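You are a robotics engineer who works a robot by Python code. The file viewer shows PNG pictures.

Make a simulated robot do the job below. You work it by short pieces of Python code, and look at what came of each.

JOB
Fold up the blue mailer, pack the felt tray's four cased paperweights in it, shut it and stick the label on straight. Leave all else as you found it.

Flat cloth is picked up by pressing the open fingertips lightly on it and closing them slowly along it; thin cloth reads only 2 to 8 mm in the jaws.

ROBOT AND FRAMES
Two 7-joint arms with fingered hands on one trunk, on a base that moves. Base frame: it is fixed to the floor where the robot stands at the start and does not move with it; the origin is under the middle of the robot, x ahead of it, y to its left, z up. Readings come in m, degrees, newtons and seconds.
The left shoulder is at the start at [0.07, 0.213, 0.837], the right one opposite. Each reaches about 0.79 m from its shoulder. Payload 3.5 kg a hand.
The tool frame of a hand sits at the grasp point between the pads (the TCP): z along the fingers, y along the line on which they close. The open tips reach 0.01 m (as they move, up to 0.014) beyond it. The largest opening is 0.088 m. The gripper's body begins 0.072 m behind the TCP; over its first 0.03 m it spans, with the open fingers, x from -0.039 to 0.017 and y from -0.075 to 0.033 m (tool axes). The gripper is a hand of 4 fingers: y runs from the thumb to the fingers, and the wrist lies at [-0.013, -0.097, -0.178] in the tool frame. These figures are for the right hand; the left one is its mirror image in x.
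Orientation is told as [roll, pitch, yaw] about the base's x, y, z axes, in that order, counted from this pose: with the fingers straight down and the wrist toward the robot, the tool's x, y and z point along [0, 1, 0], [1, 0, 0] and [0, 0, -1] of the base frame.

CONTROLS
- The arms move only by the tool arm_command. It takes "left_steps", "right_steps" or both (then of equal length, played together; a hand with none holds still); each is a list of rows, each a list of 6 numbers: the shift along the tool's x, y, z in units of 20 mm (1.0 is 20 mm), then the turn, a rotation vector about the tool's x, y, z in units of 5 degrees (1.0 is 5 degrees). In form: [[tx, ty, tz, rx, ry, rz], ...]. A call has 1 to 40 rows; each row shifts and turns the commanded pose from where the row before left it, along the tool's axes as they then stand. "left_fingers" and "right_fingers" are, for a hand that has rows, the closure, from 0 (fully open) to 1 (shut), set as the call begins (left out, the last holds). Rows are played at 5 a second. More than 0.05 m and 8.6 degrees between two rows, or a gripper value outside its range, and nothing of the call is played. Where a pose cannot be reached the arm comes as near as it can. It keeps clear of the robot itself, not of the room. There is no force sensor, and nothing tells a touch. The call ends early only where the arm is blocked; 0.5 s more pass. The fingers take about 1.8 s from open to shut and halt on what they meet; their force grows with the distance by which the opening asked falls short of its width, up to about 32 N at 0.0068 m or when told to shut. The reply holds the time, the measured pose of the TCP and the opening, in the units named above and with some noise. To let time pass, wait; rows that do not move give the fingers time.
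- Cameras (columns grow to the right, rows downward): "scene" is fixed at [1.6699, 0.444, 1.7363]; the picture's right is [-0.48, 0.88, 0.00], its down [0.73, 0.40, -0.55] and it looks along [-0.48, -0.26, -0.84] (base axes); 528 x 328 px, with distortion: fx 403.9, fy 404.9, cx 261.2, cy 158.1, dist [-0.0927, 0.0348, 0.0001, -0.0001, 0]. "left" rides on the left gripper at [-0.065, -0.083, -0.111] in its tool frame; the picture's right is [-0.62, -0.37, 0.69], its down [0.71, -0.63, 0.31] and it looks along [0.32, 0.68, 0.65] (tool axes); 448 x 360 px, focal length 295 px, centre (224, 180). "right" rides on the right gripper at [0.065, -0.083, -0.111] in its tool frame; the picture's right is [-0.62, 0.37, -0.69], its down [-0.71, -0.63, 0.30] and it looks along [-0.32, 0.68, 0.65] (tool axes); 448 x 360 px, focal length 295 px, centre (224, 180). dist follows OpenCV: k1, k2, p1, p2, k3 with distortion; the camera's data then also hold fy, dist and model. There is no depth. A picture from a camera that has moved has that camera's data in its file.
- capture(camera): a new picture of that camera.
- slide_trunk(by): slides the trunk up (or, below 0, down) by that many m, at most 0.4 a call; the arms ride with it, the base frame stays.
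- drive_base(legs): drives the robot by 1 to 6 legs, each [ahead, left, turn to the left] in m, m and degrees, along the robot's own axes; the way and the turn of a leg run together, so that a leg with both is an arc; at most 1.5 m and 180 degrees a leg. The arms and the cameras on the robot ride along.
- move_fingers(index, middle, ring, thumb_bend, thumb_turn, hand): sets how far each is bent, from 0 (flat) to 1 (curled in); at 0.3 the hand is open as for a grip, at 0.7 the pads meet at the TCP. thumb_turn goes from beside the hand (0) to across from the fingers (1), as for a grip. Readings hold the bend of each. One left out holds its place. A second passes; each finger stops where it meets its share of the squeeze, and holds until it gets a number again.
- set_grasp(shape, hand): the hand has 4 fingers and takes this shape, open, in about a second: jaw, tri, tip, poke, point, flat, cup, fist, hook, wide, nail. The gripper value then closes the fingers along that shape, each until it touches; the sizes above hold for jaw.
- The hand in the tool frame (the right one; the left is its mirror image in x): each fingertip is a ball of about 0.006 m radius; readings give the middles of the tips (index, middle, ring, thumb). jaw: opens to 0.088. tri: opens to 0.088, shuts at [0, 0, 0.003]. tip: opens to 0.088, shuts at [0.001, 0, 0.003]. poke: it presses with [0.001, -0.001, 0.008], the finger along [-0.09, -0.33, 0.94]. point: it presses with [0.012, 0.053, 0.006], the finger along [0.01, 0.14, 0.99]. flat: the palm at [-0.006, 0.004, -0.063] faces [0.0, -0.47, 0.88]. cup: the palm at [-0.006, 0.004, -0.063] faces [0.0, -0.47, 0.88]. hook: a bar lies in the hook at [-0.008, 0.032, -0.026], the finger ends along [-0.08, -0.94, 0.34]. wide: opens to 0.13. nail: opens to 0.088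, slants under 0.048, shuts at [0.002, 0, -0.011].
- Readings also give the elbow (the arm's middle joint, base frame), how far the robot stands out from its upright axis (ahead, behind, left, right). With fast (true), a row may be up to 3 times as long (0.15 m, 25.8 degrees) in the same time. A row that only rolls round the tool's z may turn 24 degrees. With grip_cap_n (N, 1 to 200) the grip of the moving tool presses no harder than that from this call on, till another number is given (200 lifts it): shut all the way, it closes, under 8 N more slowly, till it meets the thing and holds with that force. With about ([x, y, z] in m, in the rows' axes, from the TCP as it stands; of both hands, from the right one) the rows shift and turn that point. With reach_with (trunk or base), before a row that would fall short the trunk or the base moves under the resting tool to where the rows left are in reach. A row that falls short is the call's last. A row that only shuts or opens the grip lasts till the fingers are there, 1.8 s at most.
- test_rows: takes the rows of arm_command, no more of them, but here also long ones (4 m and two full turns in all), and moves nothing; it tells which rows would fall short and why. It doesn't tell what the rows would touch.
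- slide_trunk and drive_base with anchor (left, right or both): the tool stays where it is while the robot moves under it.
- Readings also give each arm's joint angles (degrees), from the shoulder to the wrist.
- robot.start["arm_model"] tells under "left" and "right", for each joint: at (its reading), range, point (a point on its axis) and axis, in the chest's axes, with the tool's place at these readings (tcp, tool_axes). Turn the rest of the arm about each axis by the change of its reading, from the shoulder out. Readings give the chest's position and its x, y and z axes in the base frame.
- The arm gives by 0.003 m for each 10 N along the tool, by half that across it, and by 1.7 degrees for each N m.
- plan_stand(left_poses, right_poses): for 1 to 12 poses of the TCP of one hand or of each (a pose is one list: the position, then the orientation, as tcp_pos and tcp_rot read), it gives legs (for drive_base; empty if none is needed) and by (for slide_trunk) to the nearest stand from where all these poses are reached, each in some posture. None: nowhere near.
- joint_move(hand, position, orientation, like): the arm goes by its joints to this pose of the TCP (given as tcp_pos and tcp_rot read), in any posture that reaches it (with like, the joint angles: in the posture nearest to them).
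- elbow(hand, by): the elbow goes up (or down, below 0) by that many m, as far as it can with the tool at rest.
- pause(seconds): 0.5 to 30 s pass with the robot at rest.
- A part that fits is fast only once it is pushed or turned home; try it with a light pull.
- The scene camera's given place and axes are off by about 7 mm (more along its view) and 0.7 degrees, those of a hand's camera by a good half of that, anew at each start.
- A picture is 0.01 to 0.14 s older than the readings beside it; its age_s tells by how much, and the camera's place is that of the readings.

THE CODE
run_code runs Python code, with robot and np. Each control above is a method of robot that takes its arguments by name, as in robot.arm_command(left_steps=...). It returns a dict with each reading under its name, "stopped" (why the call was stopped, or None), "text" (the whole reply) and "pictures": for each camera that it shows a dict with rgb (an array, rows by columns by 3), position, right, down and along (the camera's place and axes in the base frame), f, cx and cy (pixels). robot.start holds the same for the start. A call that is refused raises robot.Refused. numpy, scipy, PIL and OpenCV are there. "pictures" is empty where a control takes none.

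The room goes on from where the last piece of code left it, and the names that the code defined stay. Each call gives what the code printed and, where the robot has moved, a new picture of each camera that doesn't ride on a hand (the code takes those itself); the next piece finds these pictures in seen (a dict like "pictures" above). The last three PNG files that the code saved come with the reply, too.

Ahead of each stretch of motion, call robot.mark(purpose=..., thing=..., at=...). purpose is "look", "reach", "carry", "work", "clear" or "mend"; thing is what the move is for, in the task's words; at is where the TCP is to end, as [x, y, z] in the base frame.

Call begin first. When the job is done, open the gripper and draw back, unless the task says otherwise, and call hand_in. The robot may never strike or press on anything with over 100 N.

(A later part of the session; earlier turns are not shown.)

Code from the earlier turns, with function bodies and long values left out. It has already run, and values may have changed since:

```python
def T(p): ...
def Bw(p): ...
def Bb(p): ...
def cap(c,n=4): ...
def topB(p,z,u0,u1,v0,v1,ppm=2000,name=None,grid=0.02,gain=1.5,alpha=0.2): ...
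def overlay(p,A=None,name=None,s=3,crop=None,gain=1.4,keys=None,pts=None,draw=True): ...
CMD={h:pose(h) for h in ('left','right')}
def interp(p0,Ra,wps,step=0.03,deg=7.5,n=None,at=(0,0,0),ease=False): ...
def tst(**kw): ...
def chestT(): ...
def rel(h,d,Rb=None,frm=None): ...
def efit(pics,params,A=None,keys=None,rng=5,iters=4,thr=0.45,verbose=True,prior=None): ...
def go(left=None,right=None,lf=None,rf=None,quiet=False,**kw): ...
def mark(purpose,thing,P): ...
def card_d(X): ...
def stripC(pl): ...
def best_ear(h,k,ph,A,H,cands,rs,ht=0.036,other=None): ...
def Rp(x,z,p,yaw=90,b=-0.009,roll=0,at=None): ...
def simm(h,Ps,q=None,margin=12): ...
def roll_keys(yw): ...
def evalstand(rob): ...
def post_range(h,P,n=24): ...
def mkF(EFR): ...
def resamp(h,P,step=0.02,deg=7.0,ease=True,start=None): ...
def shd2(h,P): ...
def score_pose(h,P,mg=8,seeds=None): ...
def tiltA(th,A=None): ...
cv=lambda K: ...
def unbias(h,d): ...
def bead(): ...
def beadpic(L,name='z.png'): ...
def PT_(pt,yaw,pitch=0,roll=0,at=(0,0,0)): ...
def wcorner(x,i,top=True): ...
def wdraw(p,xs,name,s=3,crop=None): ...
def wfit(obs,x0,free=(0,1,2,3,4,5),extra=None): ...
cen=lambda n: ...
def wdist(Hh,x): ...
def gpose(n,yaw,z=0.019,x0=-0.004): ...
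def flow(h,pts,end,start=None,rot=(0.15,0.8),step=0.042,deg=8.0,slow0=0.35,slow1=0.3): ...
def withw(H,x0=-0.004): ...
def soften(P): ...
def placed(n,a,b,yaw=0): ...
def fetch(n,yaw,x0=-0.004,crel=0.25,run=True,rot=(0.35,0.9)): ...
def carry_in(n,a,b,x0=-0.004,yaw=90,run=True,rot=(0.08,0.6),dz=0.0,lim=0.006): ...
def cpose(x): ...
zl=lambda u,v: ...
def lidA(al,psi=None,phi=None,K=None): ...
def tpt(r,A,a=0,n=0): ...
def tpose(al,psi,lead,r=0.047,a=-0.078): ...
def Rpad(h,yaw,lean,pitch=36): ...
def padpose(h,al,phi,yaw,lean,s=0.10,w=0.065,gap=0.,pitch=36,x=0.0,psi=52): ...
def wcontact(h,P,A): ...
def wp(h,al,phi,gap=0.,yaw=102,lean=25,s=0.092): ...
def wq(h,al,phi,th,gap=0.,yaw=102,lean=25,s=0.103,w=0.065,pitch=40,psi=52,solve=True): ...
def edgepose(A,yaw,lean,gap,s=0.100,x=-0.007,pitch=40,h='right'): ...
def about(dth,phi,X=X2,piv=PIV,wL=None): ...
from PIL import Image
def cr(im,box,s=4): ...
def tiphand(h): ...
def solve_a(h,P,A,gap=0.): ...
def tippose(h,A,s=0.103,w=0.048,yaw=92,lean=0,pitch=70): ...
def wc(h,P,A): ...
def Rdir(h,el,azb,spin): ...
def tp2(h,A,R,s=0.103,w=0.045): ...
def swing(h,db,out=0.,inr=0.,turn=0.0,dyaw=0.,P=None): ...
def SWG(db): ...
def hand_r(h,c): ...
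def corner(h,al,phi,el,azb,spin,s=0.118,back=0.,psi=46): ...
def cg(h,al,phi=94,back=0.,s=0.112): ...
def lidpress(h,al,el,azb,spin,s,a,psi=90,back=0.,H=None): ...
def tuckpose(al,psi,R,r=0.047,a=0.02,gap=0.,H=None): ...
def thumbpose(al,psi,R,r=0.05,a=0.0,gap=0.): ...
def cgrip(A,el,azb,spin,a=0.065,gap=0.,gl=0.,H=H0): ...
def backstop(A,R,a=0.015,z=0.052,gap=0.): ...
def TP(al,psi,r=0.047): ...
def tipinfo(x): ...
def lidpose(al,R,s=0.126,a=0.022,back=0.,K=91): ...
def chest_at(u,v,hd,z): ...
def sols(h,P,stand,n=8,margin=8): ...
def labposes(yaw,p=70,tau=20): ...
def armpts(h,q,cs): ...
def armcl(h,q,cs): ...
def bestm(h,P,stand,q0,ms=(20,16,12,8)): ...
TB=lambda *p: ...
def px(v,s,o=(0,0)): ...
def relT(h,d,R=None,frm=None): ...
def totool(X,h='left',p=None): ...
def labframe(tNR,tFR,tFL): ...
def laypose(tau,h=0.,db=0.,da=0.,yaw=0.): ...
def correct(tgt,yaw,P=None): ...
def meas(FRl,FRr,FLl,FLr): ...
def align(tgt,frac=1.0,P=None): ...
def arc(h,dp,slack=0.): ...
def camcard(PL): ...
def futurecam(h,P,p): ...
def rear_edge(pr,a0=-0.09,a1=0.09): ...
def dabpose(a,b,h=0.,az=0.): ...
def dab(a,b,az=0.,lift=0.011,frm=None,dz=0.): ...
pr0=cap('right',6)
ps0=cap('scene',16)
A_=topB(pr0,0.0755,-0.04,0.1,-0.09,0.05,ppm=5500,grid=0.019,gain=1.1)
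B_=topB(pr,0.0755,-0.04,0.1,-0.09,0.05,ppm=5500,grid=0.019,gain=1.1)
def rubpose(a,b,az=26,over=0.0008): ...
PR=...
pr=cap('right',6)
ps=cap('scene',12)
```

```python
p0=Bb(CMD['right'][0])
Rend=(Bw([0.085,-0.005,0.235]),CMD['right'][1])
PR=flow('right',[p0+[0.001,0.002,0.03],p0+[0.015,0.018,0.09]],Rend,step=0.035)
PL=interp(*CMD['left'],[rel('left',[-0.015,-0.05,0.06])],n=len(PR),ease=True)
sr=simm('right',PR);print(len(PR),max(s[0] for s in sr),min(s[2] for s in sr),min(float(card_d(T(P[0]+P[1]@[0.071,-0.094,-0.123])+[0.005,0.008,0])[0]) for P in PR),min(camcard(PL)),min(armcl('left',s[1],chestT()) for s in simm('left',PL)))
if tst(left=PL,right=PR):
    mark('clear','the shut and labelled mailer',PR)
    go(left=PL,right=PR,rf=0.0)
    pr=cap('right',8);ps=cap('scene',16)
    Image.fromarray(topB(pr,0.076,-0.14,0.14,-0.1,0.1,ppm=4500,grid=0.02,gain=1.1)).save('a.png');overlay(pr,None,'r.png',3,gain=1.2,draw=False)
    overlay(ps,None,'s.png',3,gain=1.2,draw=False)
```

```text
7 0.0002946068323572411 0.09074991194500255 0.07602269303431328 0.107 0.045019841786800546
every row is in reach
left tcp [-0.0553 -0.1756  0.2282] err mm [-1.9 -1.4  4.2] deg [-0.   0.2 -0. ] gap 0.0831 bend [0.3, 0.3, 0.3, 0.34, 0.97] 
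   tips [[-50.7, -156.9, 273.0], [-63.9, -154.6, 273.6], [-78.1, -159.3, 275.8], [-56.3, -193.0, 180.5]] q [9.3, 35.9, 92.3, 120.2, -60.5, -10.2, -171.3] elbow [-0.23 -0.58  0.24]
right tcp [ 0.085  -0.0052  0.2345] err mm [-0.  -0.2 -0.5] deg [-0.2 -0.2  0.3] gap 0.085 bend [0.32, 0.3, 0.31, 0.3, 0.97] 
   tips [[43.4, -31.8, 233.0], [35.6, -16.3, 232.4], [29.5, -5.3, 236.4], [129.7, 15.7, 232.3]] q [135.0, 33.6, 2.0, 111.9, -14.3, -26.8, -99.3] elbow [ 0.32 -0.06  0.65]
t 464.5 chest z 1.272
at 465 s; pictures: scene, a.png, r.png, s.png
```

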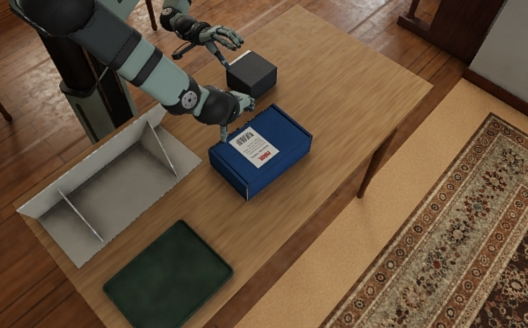

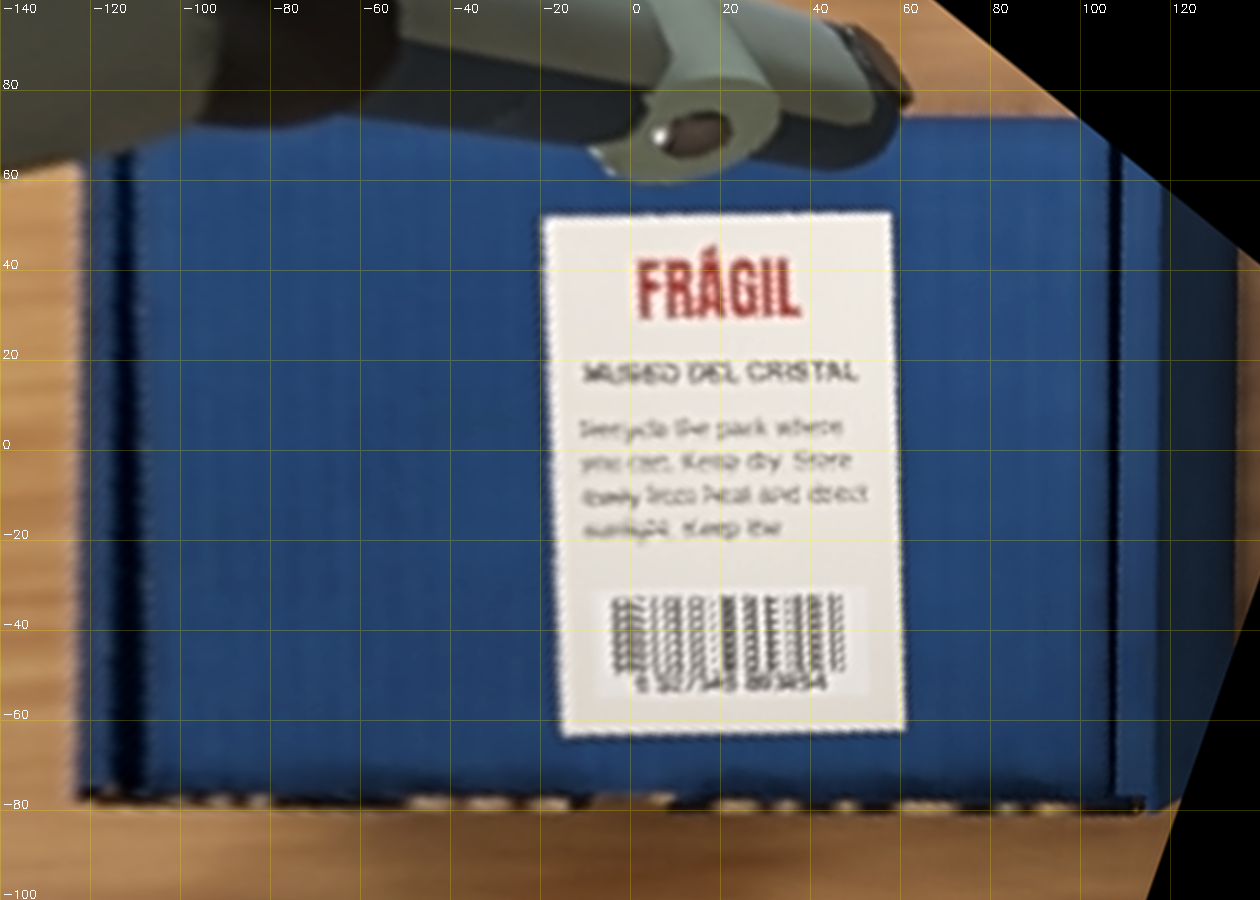

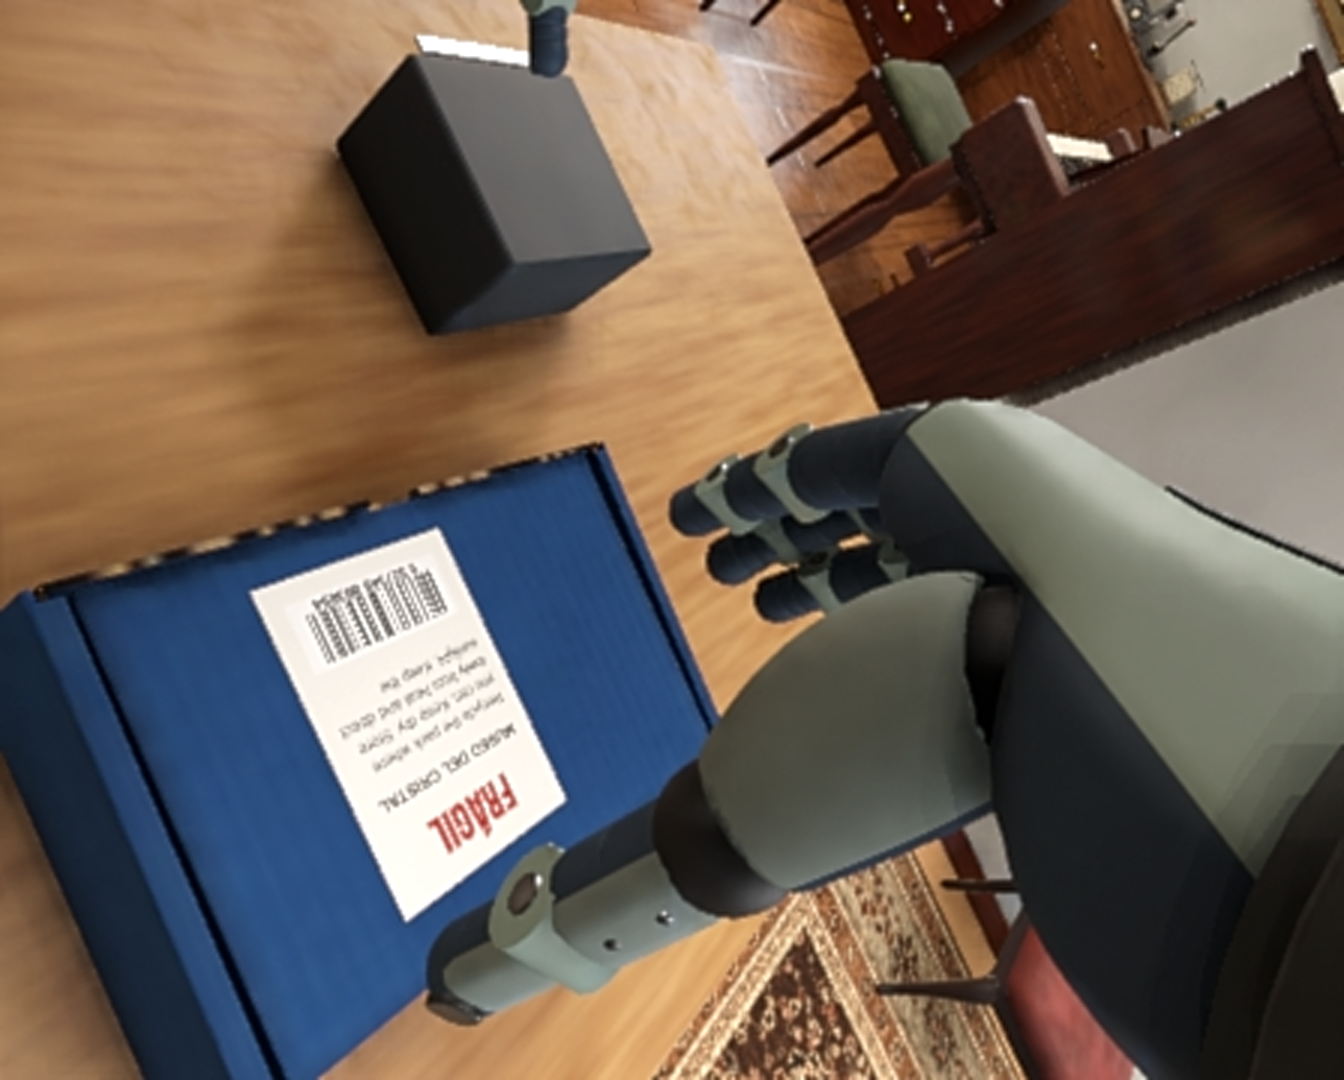

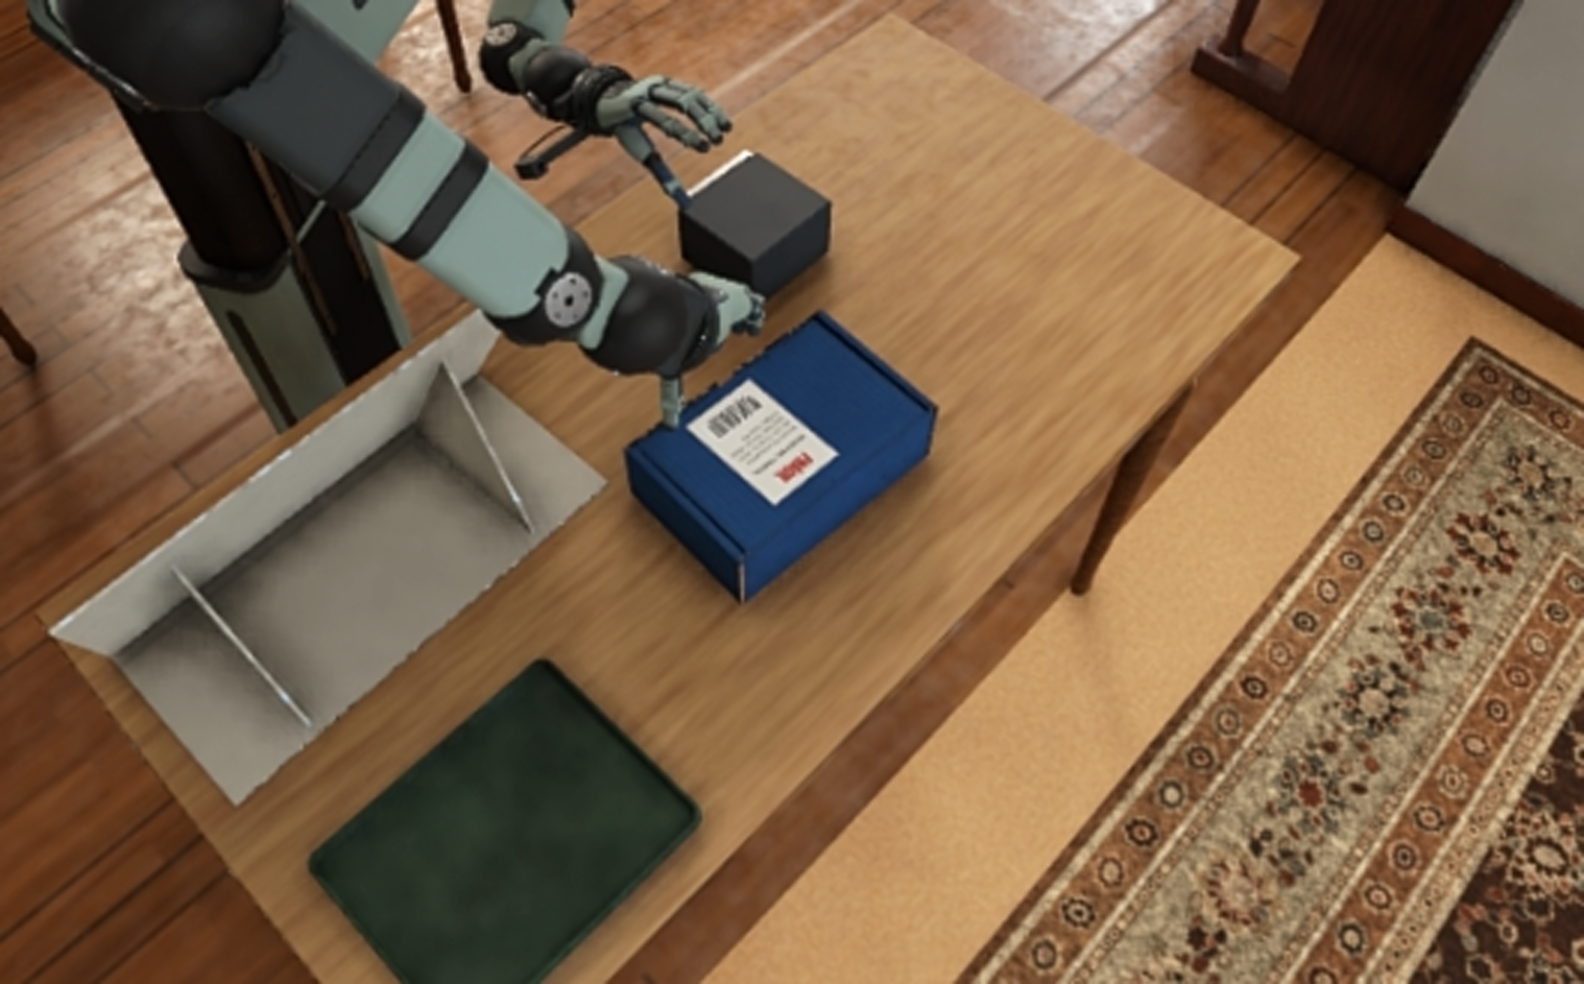

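```python
from PIL import Image
r = robot.capture(camera="scene")
im = r["pictures"]["scene"]["rgb"]
Image.fromarray(np.asarray(im).astype(np.uint8)).resize((1584, 984), Image.LANCZOS).save("final_scene.png")
print(r["text"][:1500])
```

```text
taken
at 465 s; pictures: final_scene.png
```

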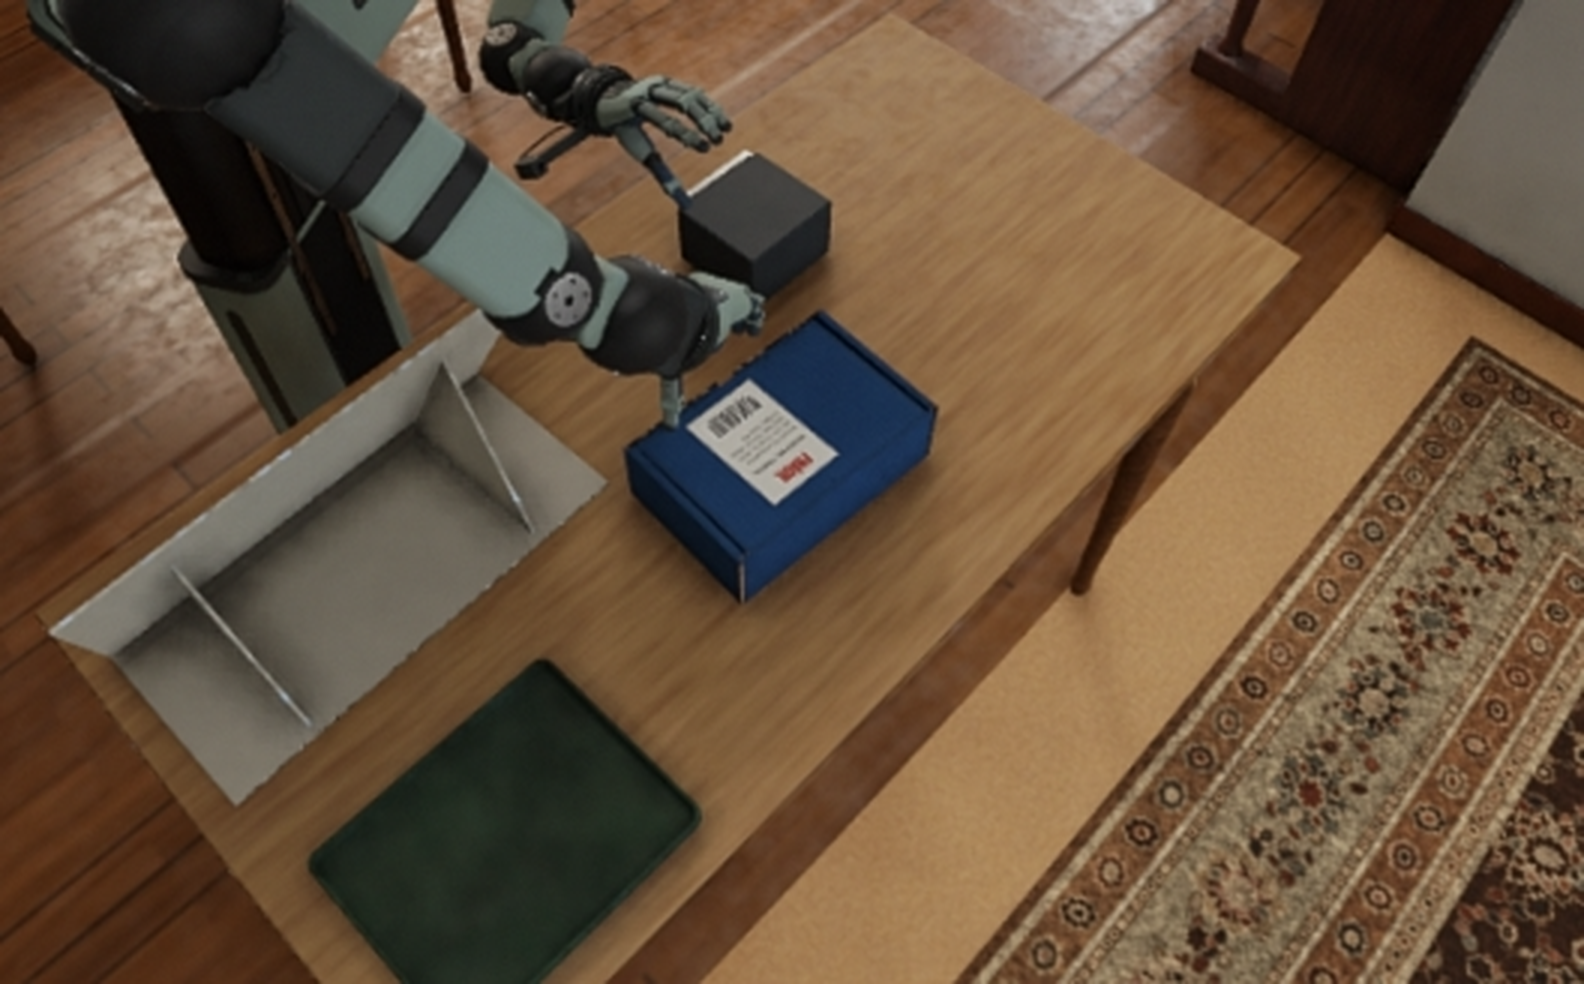

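Request:
hand_in()

```text
Handed in.
```

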